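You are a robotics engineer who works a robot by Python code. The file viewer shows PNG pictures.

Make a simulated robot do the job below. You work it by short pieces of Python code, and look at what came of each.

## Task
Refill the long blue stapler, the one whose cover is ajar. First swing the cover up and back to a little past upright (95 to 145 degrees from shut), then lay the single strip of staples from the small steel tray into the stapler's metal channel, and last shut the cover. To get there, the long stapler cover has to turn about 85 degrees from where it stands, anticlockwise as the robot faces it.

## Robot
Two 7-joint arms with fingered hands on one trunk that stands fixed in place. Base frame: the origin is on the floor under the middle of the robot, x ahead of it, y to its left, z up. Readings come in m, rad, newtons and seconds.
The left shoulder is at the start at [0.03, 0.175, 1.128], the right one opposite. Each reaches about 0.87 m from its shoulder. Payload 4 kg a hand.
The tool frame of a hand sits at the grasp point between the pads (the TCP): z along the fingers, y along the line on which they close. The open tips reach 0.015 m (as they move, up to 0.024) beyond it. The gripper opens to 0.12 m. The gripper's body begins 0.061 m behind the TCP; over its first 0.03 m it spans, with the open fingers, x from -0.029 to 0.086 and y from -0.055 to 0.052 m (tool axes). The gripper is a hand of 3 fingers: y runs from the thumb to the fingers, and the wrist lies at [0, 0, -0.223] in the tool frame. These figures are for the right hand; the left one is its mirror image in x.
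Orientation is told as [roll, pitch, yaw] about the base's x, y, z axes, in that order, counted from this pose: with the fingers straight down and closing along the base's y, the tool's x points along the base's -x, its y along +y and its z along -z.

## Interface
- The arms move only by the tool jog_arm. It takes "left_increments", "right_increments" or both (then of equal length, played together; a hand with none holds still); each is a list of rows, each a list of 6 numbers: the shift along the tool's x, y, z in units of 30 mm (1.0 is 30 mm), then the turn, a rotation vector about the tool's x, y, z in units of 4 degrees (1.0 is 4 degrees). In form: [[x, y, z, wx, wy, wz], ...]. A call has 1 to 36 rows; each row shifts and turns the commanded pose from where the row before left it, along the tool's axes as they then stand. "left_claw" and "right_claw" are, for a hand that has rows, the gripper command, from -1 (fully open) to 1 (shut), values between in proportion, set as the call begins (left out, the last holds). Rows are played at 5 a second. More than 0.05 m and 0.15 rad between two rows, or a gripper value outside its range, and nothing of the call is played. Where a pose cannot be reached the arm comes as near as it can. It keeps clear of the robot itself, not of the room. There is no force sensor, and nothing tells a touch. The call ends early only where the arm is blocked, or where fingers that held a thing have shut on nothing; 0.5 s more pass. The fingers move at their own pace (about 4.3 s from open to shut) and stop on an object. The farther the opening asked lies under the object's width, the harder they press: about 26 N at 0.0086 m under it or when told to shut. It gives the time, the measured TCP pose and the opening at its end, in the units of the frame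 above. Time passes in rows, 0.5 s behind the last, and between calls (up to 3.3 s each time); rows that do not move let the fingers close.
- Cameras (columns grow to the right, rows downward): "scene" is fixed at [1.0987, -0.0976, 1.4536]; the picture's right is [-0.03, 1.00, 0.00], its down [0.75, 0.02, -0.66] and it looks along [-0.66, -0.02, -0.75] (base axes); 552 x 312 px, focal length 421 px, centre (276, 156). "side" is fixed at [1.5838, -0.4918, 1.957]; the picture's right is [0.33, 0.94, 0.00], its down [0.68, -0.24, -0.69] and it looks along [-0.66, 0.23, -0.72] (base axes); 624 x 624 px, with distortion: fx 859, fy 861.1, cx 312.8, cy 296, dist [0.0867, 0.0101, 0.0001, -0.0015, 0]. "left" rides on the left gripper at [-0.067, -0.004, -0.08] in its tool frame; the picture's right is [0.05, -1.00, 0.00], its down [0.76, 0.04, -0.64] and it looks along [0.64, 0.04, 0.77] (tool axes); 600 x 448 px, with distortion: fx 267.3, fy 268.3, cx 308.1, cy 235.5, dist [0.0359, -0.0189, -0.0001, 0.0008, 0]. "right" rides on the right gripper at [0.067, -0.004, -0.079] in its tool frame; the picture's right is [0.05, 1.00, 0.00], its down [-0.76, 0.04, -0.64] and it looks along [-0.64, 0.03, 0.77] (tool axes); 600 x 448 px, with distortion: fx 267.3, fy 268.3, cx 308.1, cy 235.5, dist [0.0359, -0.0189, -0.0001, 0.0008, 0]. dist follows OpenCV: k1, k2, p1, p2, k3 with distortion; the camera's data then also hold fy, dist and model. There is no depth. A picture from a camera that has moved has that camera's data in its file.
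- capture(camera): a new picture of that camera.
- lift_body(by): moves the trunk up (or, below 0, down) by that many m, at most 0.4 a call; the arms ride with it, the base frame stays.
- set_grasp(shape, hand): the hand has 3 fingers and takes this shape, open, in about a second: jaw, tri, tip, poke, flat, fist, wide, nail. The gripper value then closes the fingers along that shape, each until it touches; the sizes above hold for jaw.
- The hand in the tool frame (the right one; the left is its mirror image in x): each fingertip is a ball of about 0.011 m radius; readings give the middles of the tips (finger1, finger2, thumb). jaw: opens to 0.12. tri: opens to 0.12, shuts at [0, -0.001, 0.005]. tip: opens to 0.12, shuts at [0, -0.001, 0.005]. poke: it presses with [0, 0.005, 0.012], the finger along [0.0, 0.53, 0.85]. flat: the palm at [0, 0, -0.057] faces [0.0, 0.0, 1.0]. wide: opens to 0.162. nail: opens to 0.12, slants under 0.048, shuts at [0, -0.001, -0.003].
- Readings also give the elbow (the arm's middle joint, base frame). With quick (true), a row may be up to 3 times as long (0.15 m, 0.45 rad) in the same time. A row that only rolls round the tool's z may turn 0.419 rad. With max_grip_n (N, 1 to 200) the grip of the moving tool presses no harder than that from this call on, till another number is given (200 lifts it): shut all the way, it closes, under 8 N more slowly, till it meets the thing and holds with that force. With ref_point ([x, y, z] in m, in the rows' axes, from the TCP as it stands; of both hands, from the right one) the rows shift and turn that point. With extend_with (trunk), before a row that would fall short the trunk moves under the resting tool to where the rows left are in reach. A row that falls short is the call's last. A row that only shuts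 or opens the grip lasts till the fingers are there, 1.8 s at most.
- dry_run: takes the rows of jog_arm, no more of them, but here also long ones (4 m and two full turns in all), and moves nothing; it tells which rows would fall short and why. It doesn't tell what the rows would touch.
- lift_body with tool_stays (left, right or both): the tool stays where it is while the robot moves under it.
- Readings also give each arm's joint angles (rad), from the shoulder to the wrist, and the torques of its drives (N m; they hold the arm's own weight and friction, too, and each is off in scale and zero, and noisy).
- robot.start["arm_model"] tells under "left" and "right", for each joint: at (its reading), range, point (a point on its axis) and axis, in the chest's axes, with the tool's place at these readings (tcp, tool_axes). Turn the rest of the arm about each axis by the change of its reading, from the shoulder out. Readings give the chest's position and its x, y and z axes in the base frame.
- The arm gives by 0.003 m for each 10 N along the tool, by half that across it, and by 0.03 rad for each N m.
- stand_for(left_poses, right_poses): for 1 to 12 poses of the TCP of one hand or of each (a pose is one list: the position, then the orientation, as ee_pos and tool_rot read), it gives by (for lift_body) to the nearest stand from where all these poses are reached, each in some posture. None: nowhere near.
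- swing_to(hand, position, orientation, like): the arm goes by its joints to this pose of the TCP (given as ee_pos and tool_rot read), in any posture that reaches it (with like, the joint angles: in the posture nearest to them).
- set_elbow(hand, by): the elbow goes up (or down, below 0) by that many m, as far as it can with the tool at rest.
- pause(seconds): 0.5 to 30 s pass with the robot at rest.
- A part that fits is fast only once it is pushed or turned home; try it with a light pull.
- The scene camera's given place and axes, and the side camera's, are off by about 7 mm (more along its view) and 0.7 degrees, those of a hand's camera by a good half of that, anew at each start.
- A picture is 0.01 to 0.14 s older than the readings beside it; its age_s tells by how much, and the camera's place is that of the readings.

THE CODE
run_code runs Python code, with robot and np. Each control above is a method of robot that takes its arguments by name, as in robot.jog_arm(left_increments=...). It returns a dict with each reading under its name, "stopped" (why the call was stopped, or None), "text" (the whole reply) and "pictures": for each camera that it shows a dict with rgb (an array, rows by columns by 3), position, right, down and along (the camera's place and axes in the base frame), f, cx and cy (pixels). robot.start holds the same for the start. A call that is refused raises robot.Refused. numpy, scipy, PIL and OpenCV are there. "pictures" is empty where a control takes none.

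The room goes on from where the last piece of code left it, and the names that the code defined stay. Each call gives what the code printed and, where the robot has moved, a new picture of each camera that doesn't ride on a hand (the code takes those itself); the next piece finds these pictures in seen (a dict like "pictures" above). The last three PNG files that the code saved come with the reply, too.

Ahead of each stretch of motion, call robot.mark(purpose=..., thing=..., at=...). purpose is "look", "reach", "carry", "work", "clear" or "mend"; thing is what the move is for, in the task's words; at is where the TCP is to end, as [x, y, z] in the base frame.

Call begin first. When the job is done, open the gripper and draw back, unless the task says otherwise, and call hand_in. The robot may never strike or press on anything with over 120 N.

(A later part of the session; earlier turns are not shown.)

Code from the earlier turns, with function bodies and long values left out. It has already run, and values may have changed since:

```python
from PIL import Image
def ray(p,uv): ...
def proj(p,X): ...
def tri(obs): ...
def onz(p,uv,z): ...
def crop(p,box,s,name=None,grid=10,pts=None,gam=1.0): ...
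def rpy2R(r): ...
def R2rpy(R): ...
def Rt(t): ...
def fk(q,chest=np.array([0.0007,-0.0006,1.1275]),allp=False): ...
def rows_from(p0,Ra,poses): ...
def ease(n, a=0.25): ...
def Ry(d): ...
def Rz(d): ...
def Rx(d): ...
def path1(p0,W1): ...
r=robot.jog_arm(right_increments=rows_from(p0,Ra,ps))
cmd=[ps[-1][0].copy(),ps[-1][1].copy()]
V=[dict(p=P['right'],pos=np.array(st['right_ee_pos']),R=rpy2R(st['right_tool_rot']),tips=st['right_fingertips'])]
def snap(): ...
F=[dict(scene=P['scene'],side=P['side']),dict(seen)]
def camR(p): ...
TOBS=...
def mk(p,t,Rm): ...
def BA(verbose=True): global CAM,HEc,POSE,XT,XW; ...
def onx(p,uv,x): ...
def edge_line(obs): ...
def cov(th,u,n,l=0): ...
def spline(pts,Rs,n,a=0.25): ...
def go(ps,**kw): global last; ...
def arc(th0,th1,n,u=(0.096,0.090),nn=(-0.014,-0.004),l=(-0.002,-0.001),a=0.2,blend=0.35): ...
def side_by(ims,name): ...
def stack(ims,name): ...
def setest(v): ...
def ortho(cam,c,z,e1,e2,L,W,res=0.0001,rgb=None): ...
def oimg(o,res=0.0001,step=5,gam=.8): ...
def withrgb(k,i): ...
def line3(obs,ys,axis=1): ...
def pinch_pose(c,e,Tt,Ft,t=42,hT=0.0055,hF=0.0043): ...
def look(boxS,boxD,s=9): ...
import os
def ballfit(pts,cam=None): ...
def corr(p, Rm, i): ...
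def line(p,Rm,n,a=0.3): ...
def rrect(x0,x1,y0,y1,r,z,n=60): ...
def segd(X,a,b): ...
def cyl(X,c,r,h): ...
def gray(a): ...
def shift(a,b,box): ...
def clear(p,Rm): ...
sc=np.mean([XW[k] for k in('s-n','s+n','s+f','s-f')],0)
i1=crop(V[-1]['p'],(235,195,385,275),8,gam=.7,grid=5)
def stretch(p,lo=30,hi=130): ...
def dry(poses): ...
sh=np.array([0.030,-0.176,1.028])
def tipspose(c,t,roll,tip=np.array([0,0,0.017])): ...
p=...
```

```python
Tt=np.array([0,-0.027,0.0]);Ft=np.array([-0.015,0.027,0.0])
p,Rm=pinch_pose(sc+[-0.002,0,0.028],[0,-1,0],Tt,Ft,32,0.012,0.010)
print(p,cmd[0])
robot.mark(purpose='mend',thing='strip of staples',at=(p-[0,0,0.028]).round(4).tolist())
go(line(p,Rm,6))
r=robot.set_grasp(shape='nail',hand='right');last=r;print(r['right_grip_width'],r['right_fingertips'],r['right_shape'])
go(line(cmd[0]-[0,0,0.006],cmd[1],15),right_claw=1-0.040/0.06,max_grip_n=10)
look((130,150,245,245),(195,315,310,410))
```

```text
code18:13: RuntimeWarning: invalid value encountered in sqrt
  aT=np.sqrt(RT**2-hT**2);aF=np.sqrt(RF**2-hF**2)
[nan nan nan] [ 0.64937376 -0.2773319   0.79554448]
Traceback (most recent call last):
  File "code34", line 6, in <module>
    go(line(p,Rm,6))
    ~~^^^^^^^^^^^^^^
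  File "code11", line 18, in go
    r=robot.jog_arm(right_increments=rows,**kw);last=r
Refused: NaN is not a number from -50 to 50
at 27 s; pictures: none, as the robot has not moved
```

```python
p,Rm=pinch_pose(sc+[-0.002,0,0.028],[0,-1,0],Tt,Ft,32,0.0115,0.0099)
print(p,cmd[0])
robot.mark(purpose='mend',thing='strip of staples',at=(p-[0,0,0.028]).round(4).tolist())
go(line(p,Rm,6))
r=robot.set_grasp(shape='nail',hand='right');last=r;print(r['right_grip_width'],r['right_fingertips'],r['right_shape'])
go(line(cmd[0]-[0,0,0.006],cmd[1],15),right_claw=1-0.040/0.06,max_grip_n=10)
look((130,150,245,245),(195,315,310,410))
```

```text
[ 0.65357478 -0.27774614  0.80311325] [ 0.64937376 -0.2773319   0.79554448]
stopped None t 28.8 cmd [ 0.6536 -0.2777  0.8031] err [-0.0013  0.     -0.0003] [ 0.15 -0.16  0.08] w 0.0394 [[0.0151, 0.0307, 0.0041], [-0.0147, 0.0315, 0.0047], [0.0003, -0.0328, 0.0047]] [-0.07, 0.899, -0.456, 1.503, 0.723, 0.223, 0.429] [-7.48, -15.18, 0.98, -5.12, -0.01, -0.47, 0.05] [0.0006, -0.0007, 1.028]
0.1193 [[0.0148, 0.0673, 0.0063], [-0.0153, 0.0687, 0.0059], [0.0006, -0.0689, 0.0051]] nail
stopped None t 34.4 cmd [ 0.6536 -0.2777  0.7971] err [-0.0015  0.0013 -0.0006] [ 0.04 -0.14  0.02] w 0.0392 [[0.015, 0.0297, -0.003], [-0.015, 0.0316, -0.004], [0.0002, -0.0316, -0.0045]] [-0.054, 0.908, -0.438, 1.503, 0.723, 0.206, 0.421] [-6.78, -16.35, 1.54, -5.25, 0.08, -0.43, 0.06] [0.0005, -0.0009, 1.028]
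view 12 [ 0.6521 -0.2764  0.7965] [ 0.04 -0.14  0.02] [-0.00147478  0.00134614 -0.00061325]
reading [ 0.6521 -0.2764  0.7965] from cam [ 0.6517 -0.2797  0.7944] [-0.08 -0.04  0.05]
at 34 s; pictures: scene, side, a.png, b.png, c.png
```

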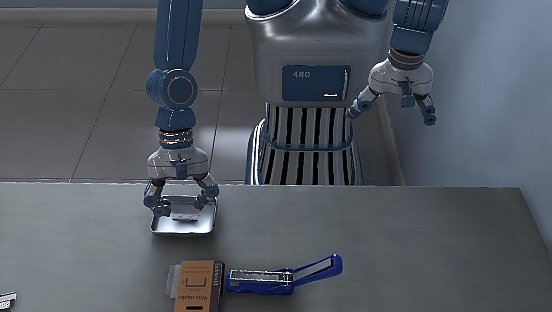

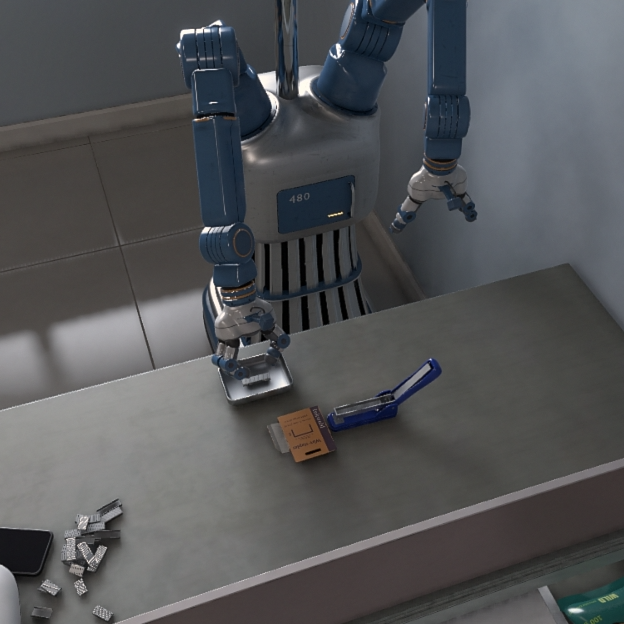

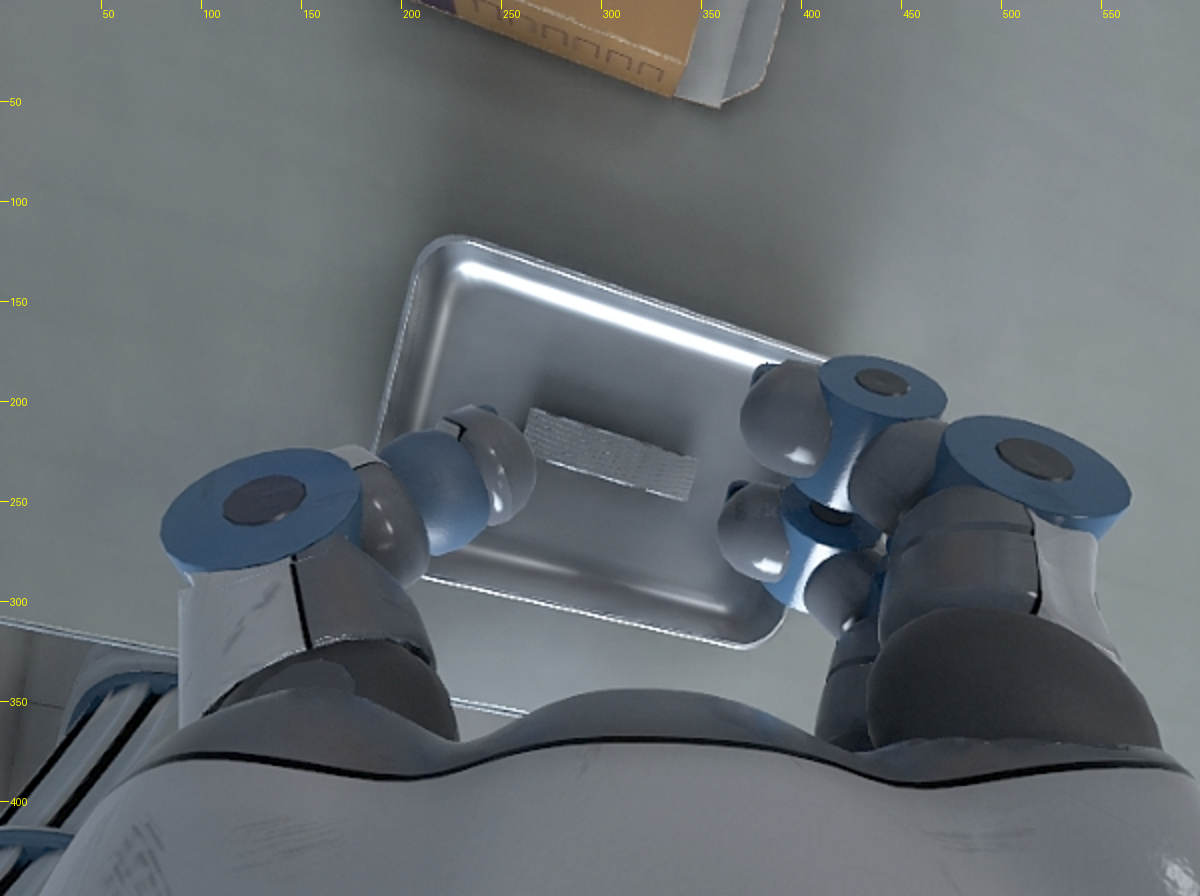

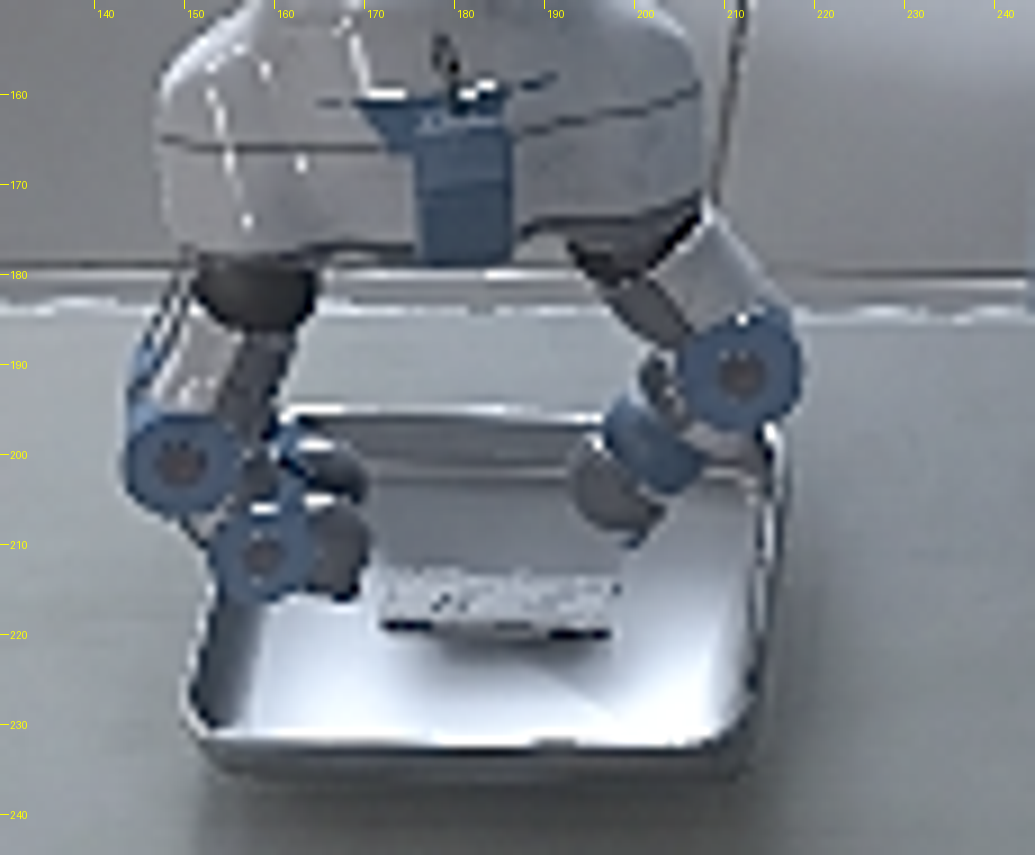

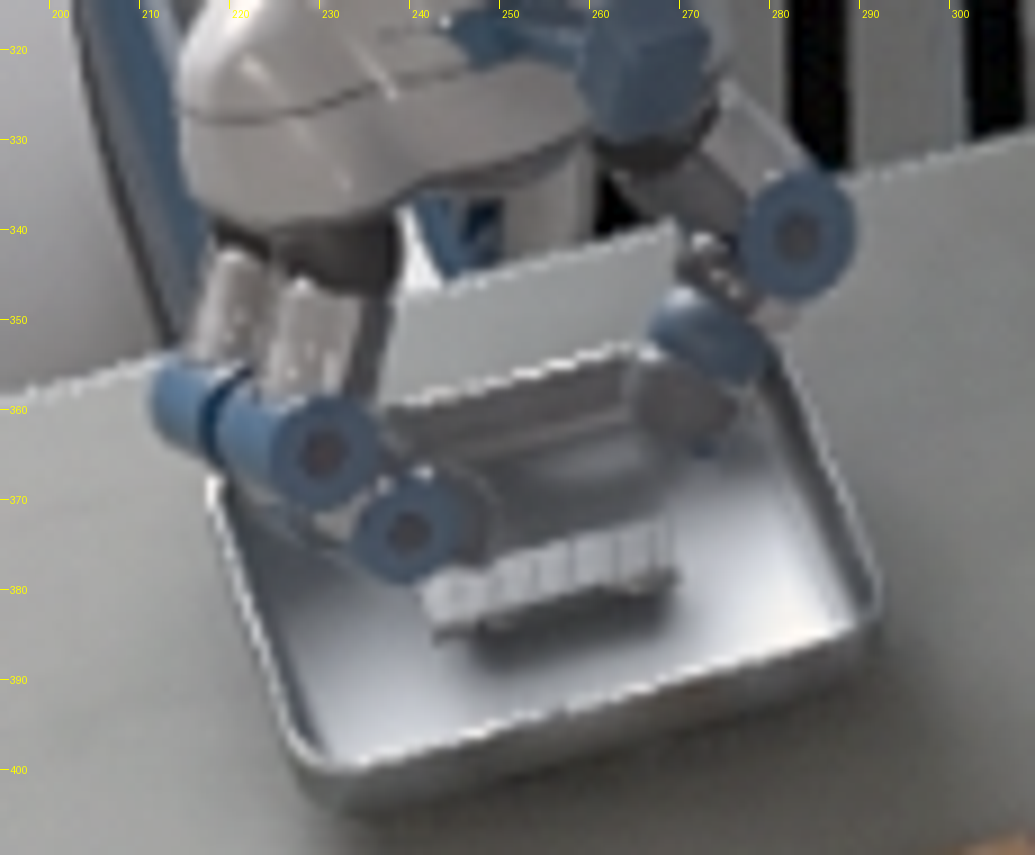

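```python
side_by([crop(V[12]['p'],(205,190,280,270),9,gam=.7,grid=5),crop(V[12]['p'],(335,170,420,295),9,gam=.7,grid=5)],'a.png')
stack([crop(F[12]['scene'],(140,184,222,226),15,gam=.7,grid=5),crop(F[12]['side'],(208,346,290,390),15,gam=.7,grid=5)],'b.png')
TOBS['thK12']={'H':(131.5,249.5),('S',12):(211.8,191),('D',12):(283,340.7)}
TOBS['f1M12']={'H':(517,229),('S',12):(149.7,201),('D',12):(230.6,364.7)}
TOBS['f1D12']={'H':(440,190.5),('S',12):(158.7,211.2),('D',12):(240,373.7)}
BA(False)
print({k:XT[k].round(4) for k in('thK12','f1M12','f1D12')},POSE[12][0],cmd[0])
```

```text
{'thK12': array([ 0.0139, -0.0562, -0.0301]), 'f1M12': array([ 0.0264,  0.0546, -0.0279]), 'f1D12': array([ 0.0254,  0.0414, -0.0062])} [ 0.65221169 -0.27746163  0.79653181] [ 0.65357478 -0.27774614  0.79711325]
at 34 s; pictures: a.png, b.png
```

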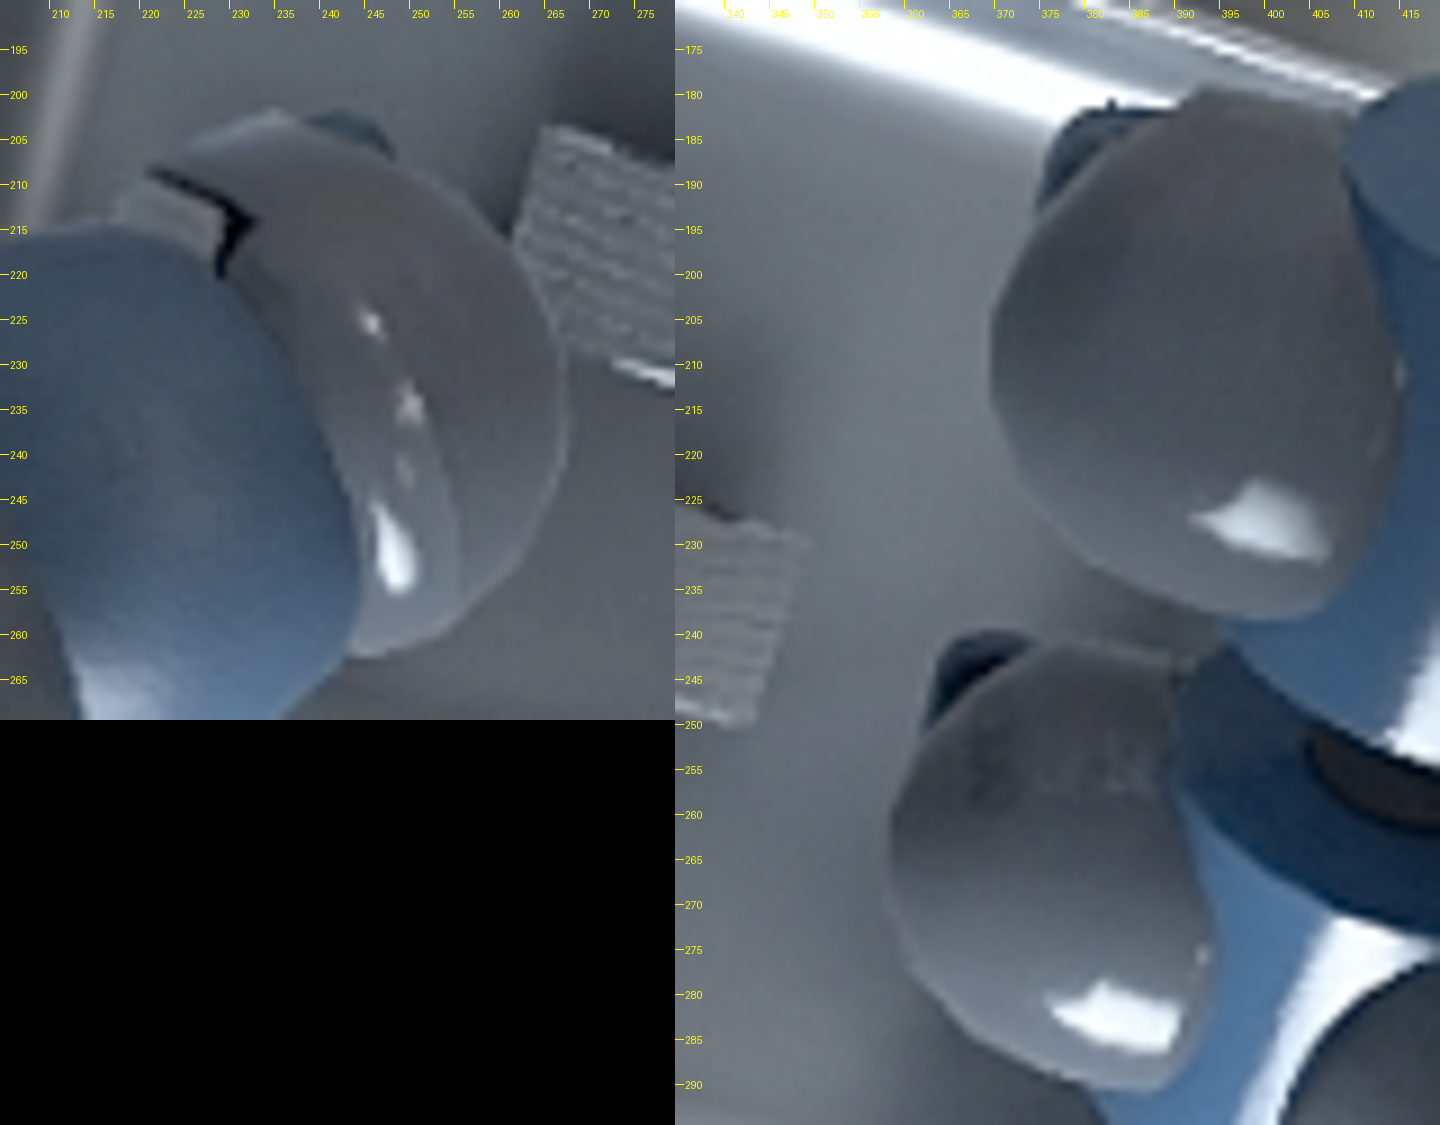

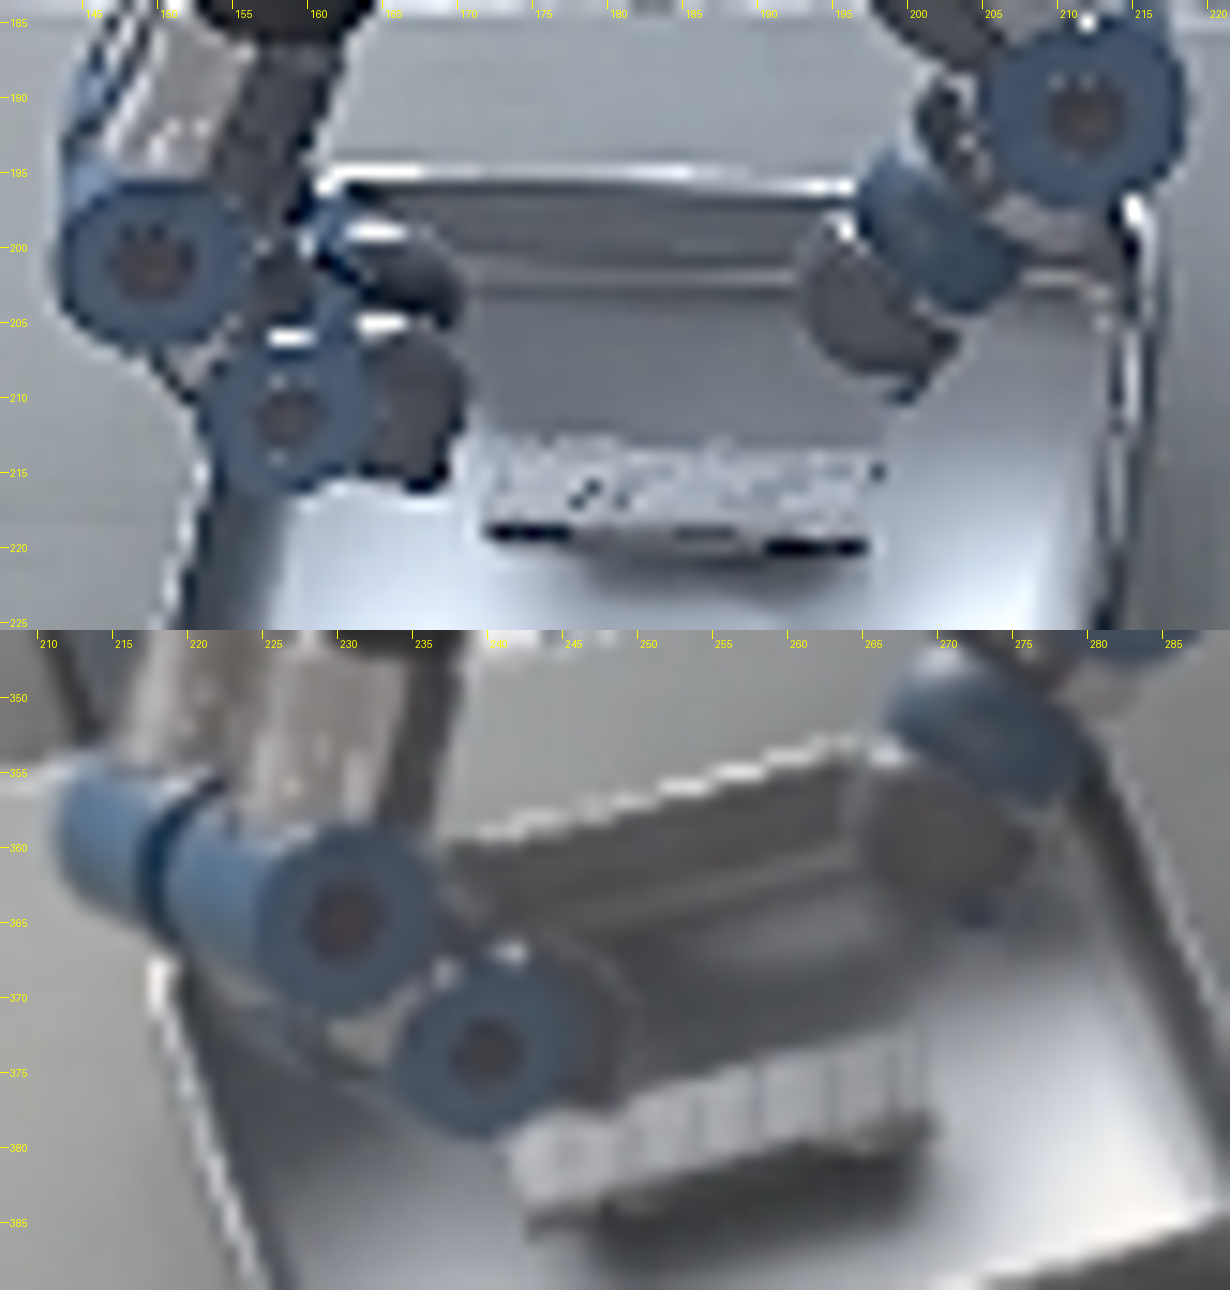

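```python
t_,R_=POSE[12]
def intool(c,i):
    t_,R_=POSE[i];return mk(CAM[c],R_.T@(CAM[c]['position']-t_),R_.T@camR(CAM[c]))
St,Dt=intool('S',12),intool('D',12)
B={}
for nm,pts_,o in [('th',[(224,207),(235,201.5),(249,207.5),(257,212),(263,219),(267,229),(267.6,238),(265,247),(260,254.5),(253,260),(246,262.3)],[(St,(198.6,202.6)),(Dt,(270.7,358.3))]),
 ('f1',[(393,179),(381,187),(374,194.5),(370.3,203),(369.5,211),(372,221),(378,229),(387,235),(398,238.3)],[(St,(165.2,210.3))]),
 ('f2',[(378,240.7),(368,246),(361.5,252.5),(358.3,262),(358.7,270),(361.5,278.5),(368,285),(378,289.7),(386,291)],[(St,(165.4,204))])]:
    uv,s,e=ballfit(pts_);X,e2=tri([(CAM['H'],uv)]+o);B[nm]=X
    print(nm,uv.round(1),(X*1e3).round(1),e2,'R',s*np.linalg.norm(X-CAM['H']['position']),e.round(1))
for nm,h,o in [('f1',(376.3,182),[(St,(169.3,216))]),('th',(247,202.3),[(St,(199.3,210.4)),(Dt,(272.5,365.2))])]:
    X,e=tri([(CAM['H'],h)]+o);print(nm,((X-B[nm])*1e3).round(1),e)
o,d=ray(CAM['H'],(363.7,240))
for zz in (0.009,0.010,0.011):print(((o+d*(B['f2'][2]+zz-o[2])/d[2]-B['f2'])*1e3).round(1))
for uv in [(264.7,203),(349.5,229),(343.2,250.3),(273,230.3)]:print(((onz(CAM[12],uv,sc[2])-sc)*1e3).round(1))
```

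```text
th [237.1 234.1] [ -0.7 -31.7  -3.2] [array([ 2.5, -0.5]), array([0.5, 0.2]), array([-0.1, -0.4])] R 0.012415045679040938 [-0.9  2.  -1.  -0.5 -0.3 -0.1  0.3  0.4  0.4  0.2 -0.6]
f1 [400.3 208.5] [15.  31.  -2.4] [array([-0.7, -0.3]), array([-0.1, -0.1])] R 0.011359501461061993 [ 0.5 -0.7 -0.2  0.2  0.3  0.3 -0.1 -0.3  0.1]
f2 [383.4 265.5] [-15.6  31.2  -2.6] [array([-1.5, -1. ]), array([-0.4, -0.2])] R 0.011317617641396644 [ 0.4 -0.4 -0.  -0.1 -0.1  0.5 -0.  -0.3  0.1]
f1 [ 4.8 -7.3 10.5] [array([1.8, 0.6]), array([0.4, 0.1])]
th [ 6.9  1.6 12.2] [array([0.3, 1. ]), array([-0.3, -0.1]), array([0.6, 0.2])]
[ 6.5 -8.2  9. ]
[ 5.6 -7.8 10. ]
[ 4.8 -7.5 11. ]
[ 7.1 26.5  0. ]
[  5.9 -23.3   0. ]
[ -6.9 -23.4   0. ]
[-6.1 18.4  0. ]
at 34 s; pictures: none, as the robot has not moved
```

```python
NTc=np.array([-0.0068,-0.0282,0.0095]);NFc=np.array([-0.0099,0.0218,0.0073])   # thumb's lower and finger's upper nail corner, at contact
def strip_in_tool(t=35,s=2,lT=0.0022,hT=-0.0026,hF=0.0009):
    # strip frame: X lateral (away from robot), Y towards thumb end, Z up; origin middle of top
    def Rof(b):
        xs=np.array([np.cos(np.radians(s))*np.cos(np.radians(t)),np.sin(np.radians(s)),np.cos(np.radians(s))*np.sin(np.radians(t))])
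        y0=np.array([0,-1.,0]);y0-=xs*(xs@y0);y0/=np.linalg.norm(y0);z0=np.cross(xs,y0)
        return np.array([xs,y0,z0]).T@Rx(b)
    from scipy.optimize import brentq
    b=brentq(lambda b:(Rof(b)@(NFc-NTc))[2]-(hF-hT),-20,20);Rm=Rof(b)
    d=Rm@(NFc-NTc);p=np.array([lT,-d[1]/2,hT])-Rm@NTc
    return p,Rm
pS,RS=strip_in_tool();print(pS,RS,(pS+RS@NFc)*1e3,(pS+RS@(B['f2']+[0,-.002,0]))*1e3,(pS+RS@(B['th']+[0,.002,0]))*1e3)
sc2=sc+[0.00005,0.00155,0];Rs2=Rz(-1.2)
pg,Rg=sc2+Rs2@pS,Rs2@RS
p1,R1=corr(pg+[0,0,0.0003],Rg,12);print(pg,p1)
robot.mark(purpose='mend',thing='strip of staples',at=pg.round(4).tolist())
ps=spline([cmd[0],p1+[0,0,0.012],p1],[cmd[1],R1,R1],8,0.3)
go(ps,right_claw=1-0.0435/0.06)
look((130,160,245,255),(195,320,310,415))
stack([crop(V[-1]['p'],(60,120,580,380),2,gam=.7,grid=20),crop(V[-1]['p'],(225,190,405,295),7,gam=.7,grid=5)],'a.png')
```

```text
[ 0.00213601 -0.00239208  0.01101726] [[ 0.81865304 -0.00622021  0.57425474]
 [ 0.0348995  -0.9975544  -0.06055775]
 [ 0.57322703  0.06961699 -0.81643386]] [ -1.91219521 -24.92634074   0.9       ] [-12.35374859 -31.93639102   6.25868186] [-0.08022525 27.42984022 11.1161649 ]
[ 0.65158191 -0.28062374  0.77154537] [ 0.652945   -0.28090825  0.7724268 ]
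stopped None t 36.3 cmd [ 0.6529 -0.2809  0.7724] err [-0.001   0.0002 -0.0012] [0.17 0.23 0.03] w 0.0434 [[0.0151, 0.0322, -0.0031], [-0.0151, 0.0315, -0.0029], [0.0001, -0.0338, -0.0049]] [-0.042, 0.949, -0.393, 1.543, 0.843, 0.017, 0.543] [-7.16, -15.81, 0.83, -4.68, -0.01, -0.5, 0.02] [0.0004, -0.0009, 1.028]
view 13 [ 0.6519 -0.2807  0.7712] [0.17 0.23 0.03] [-0.001045    0.00020825 -0.0012268 ]
reading [ 0.6519 -0.2807  0.7712] from cam [ 0.652  -0.2813  0.7714] [-0.1  -0.14  0.14]
at 36 s; pictures: scene, side, b.png, c.png, a.png
```

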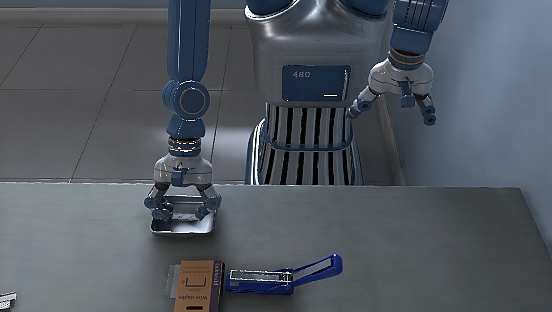

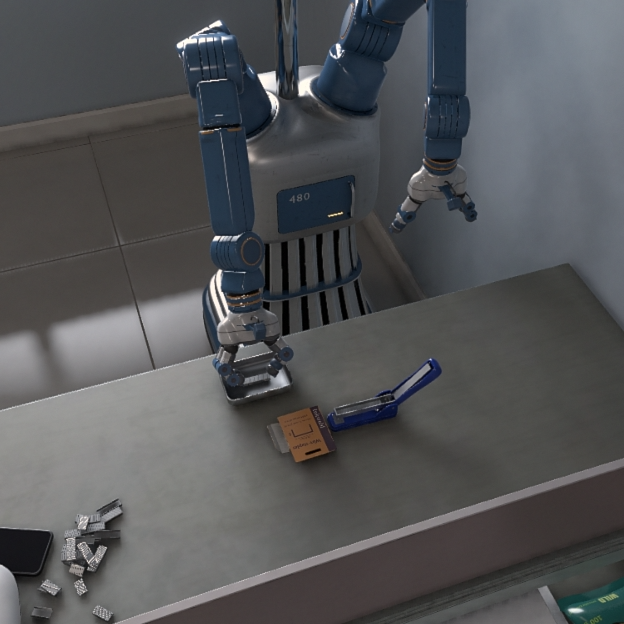

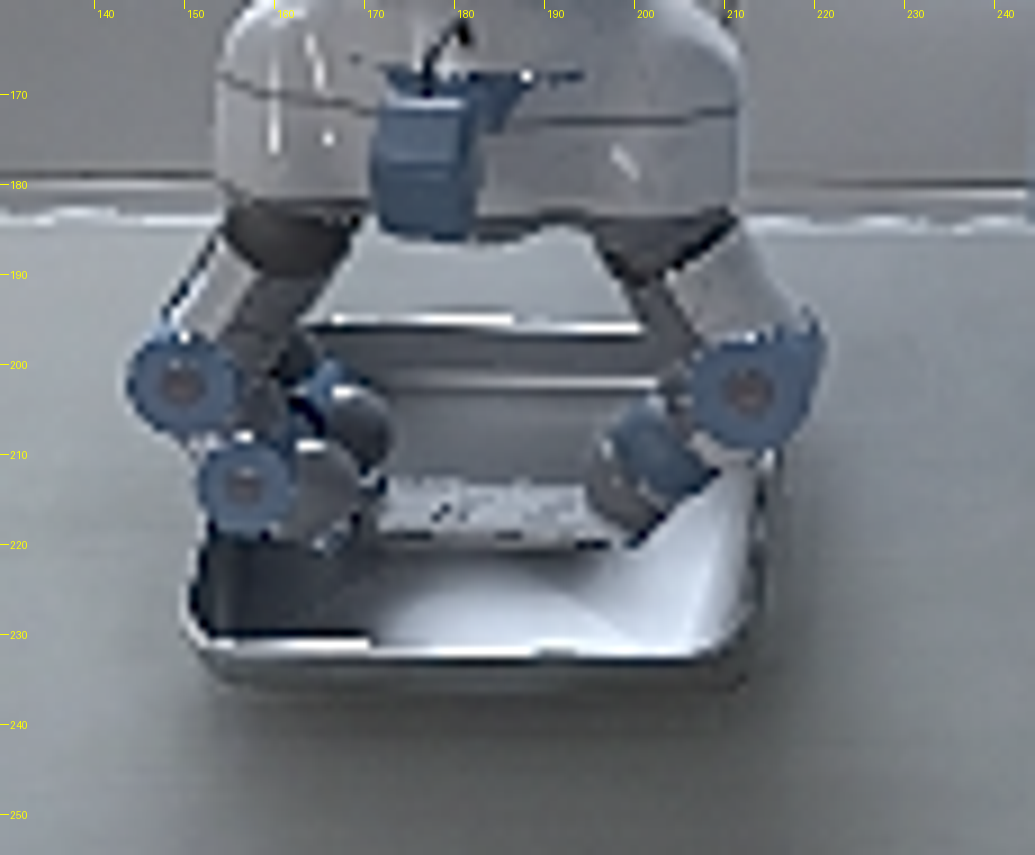

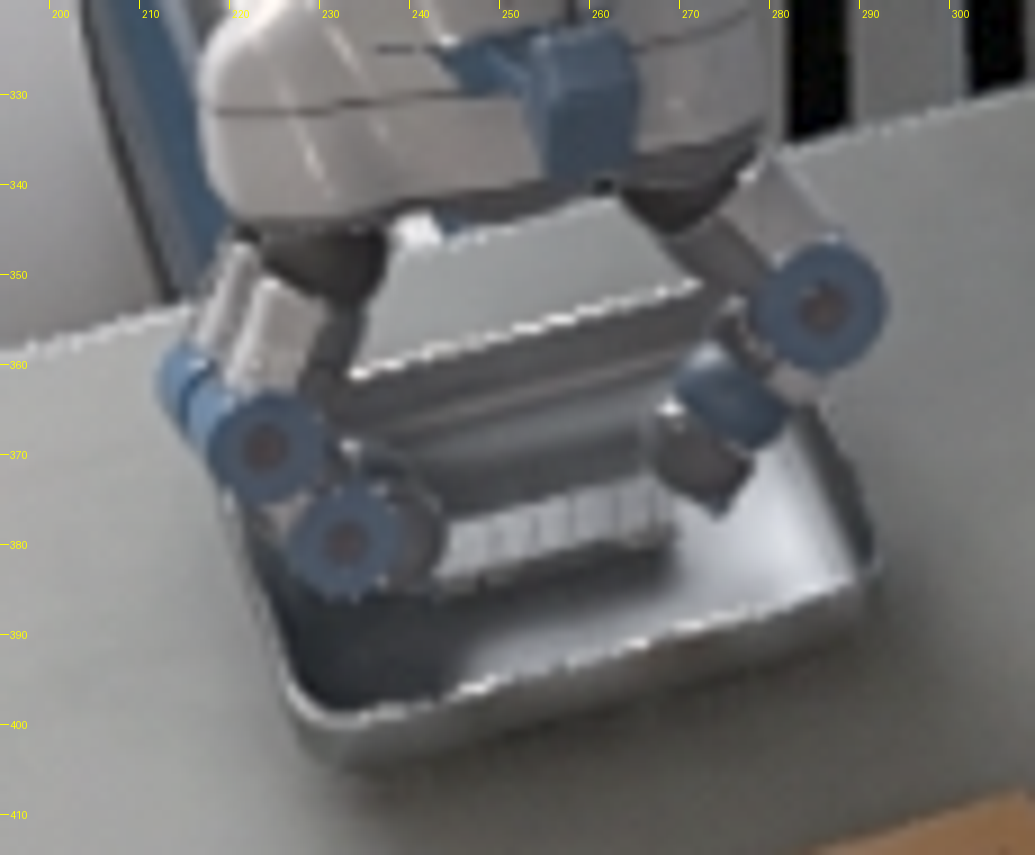

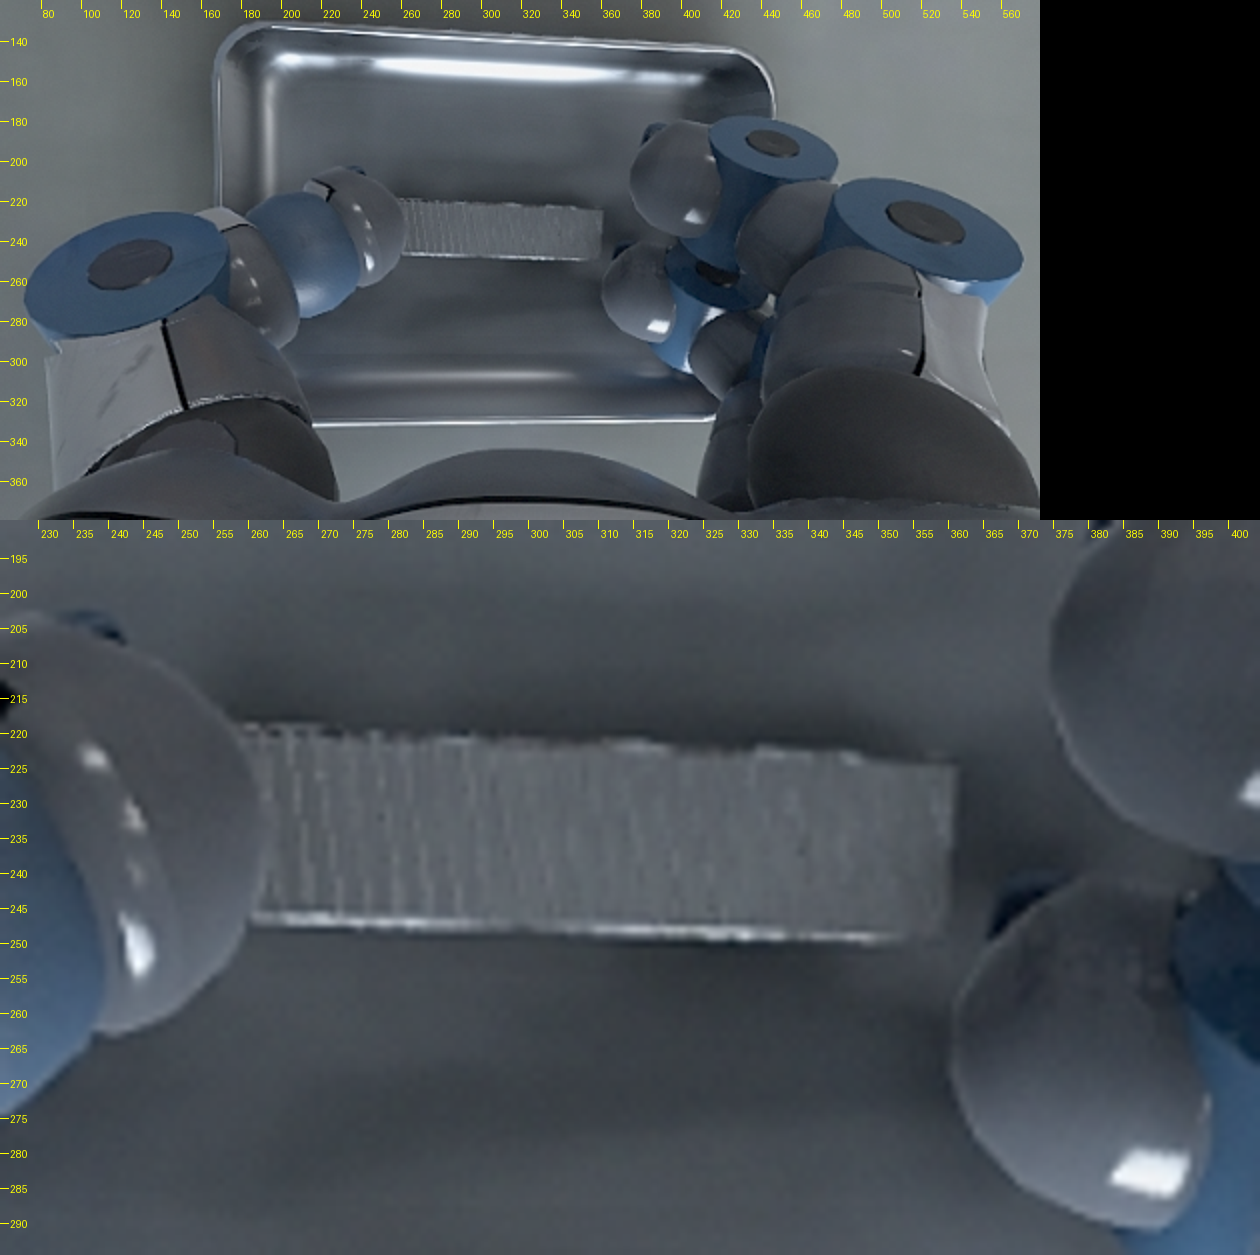

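```python
TOBS['thK13']={'H':(124,251.5),('S',13):(212.6,202.8),('D',13):(285.8,354)}
TOBS['f1M13']={'H':(522,230.5),('S',13):(149.8,202.4),('D',13):(224,369.2)}
TOBS['f1D13']={'H':(445.5,191),('S',13):(156.7,213.6),('D',13):(232.8,380)}
BA(False)
sc=np.mean([XW[k] for k in('s-n','s+n','s+f','s-f')],0)
t_,R_=POSE[13];print(t_,sc)
cs=[onz(CAM[13],uv,sc[2]) for uv in [(259,218.2),(361.5,224),(360,250.3),(260,246.8)]]
print([((c-sc)*1e3).round(1) for c in cs])
ey=(cs[0]+cs[3]-cs[1]-cs[2]);ey/=np.linalg.norm(ey);ex=np.cross(ey,[0,0,1.]);Rs=np.array([ex,ey,[0,0,1]]).T;c0=(cs[1]+cs[2])/2+ey*0.025
for nm,X in [('NT',NTc),('NF',NFc),('th',B['th']+[0,.002,0]),('f2',B['f2']+[0,-.002,0])]:print(nm,(Rs.T@(t_+R_@X-c0)*1e3).round(1))
zc=(t_+R_@NFc)[2];print('seen finger nail corner',(Rs.T@(onz(CAM[13],(366.7,240.3),zc)-c0)*1e3).round(1))
zc=(t_+R_@(NTc+[0.013,0,0]))[2];print('seen thumb nail upper corner',(Rs.T@(onz(CAM[13],(241,202.3),zc)-c0)*1e3).round(1))
for i in (1,5,6,8,9,13):
    o=ortho(CAM[i],sc,0.7705,np.array([0,-1.,0]),np.array([-1.,0,0]),0.02,0.1).mean((1,2));g=np.gradient(o)
    a=50+np.argmax(o[50:125]);b=880+np.argmax(o[880:950]);print(i,a*.1-50,b*.1-50,(b-a)*.1)
```

```text
[ 0.65175318 -0.28083267  0.77139638] [ 0.6494195  -0.27962471  0.7605368 ]
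[array([ 6.9, 23.7,  0. ]), array([  5.1, -24.1,   0. ]), array([ -7.3, -23.9,   0. ]), array([-6.1, 23.2,  0. ])]
NT [ 2.4 25.2 -2.7]
NF [ -1.2 -24.7   0.7]
th [ 0.2 27.7 11. ]
f2 [-11.5 -31.8   6.1]
seen finger nail corner [ -1.3 -27.8   0.7]
seen thumb nail upper corner [13.1 30.4  4.7]
1 -40.9 41.900000000000006 82.80000000000001
5 -40.7 41.60000000000001 82.30000000000001
6 -40.7 41.7 82.4
8 -40.4 41.5 81.9
9 -40.0 41.60000000000001 81.60000000000001
13 -39.8 41.7 81.5
at 36 s; pictures: none, as the robot has not moved
```

```python
ims=[]
for i,xo in ((1,0.024),(5,-0.028),(13,0.024)):
    o=ortho(CAM[i],sc+[xo,0,0],0.7705,np.array([0,-1.,0]),np.array([-1.,0,0]),0.13,0.008)
    if i==5:o[:,:650]=ortho(CAM[i],sc+[0.024,0,0],0.7705,np.array([0,-1.,0]),np.array([-1.,0,0]),0.13,0.008)[:,:650]
    ims.append(oimg(o))
for i in (1,5,6,8,9,13):
    o=ortho(CAM[i],sc+[0,-0.005,0],0.7705,np.array([1.,0,0]),np.array([0,-1.,0]),0.13,0.010);ims.append(oimg(o))
stack(ims,'a.png')
```

```text
at 36 s; pictures: a.png
```

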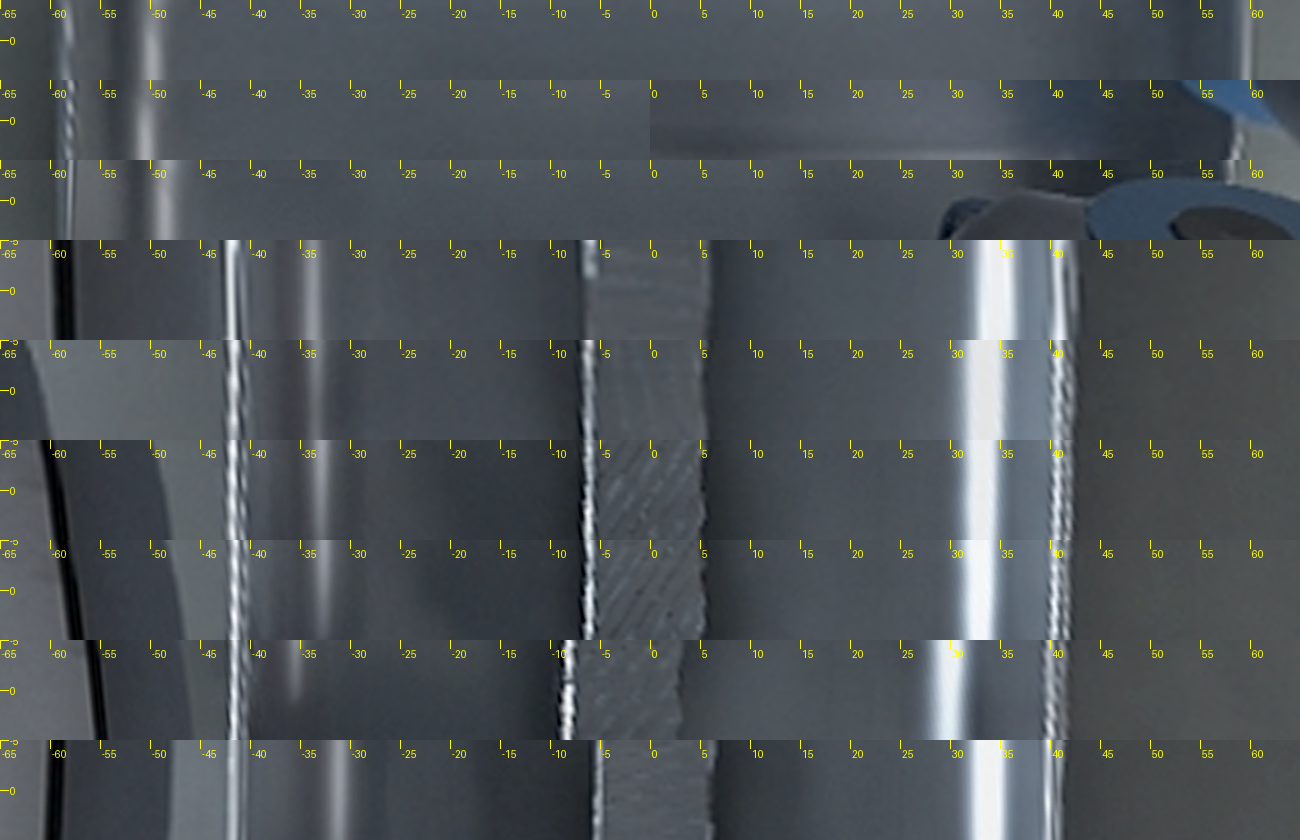

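```python
p=cmd[0]+[-0.0002,0,-0.0005]
go([(p,cmd[1].copy())]*6,right_claw=1-0.030/0.06,max_grip_n=4)
look((130,160,245,255),(195,320,310,415))
stack([crop(V[-1]['p'],(60,120,580,380),2,gam=.7,grid=20),crop(V[-1]['p'],(225,190,405,295),7,gam=.7,grid=5)],'a.png')
```

```text
stopped None t 38.1 cmd [ 0.6527 -0.2809  0.7719] err [-0.0009  0.     -0.0007] [0.13 0.23 0.05] w 0.035 [[0.0148, 0.026, -0.0037], [-0.0145, 0.0294, -0.0024], [0.0002, -0.0306, -0.004]] [-0.042, 0.949, -0.393, 1.543, 0.843, 0.017, 0.543] [-6.93, -15.99, 1.53, -4.77, -0.03, -0.35, 0.05] [0.0004, -0.0009, 1.028]
view 14 [ 0.6518 -0.2809  0.7712] [0.13 0.23 0.05] [-9.44995918e-04  8.24695282e-06 -7.26802969e-04]
reading [ 0.6518 -0.2809  0.7712] from cam [ 0.6518 -0.2815  0.7713] [-0.07 -0.12  0.12]
at 38 s; pictures: scene, side, b.png, c.png, a.png
```

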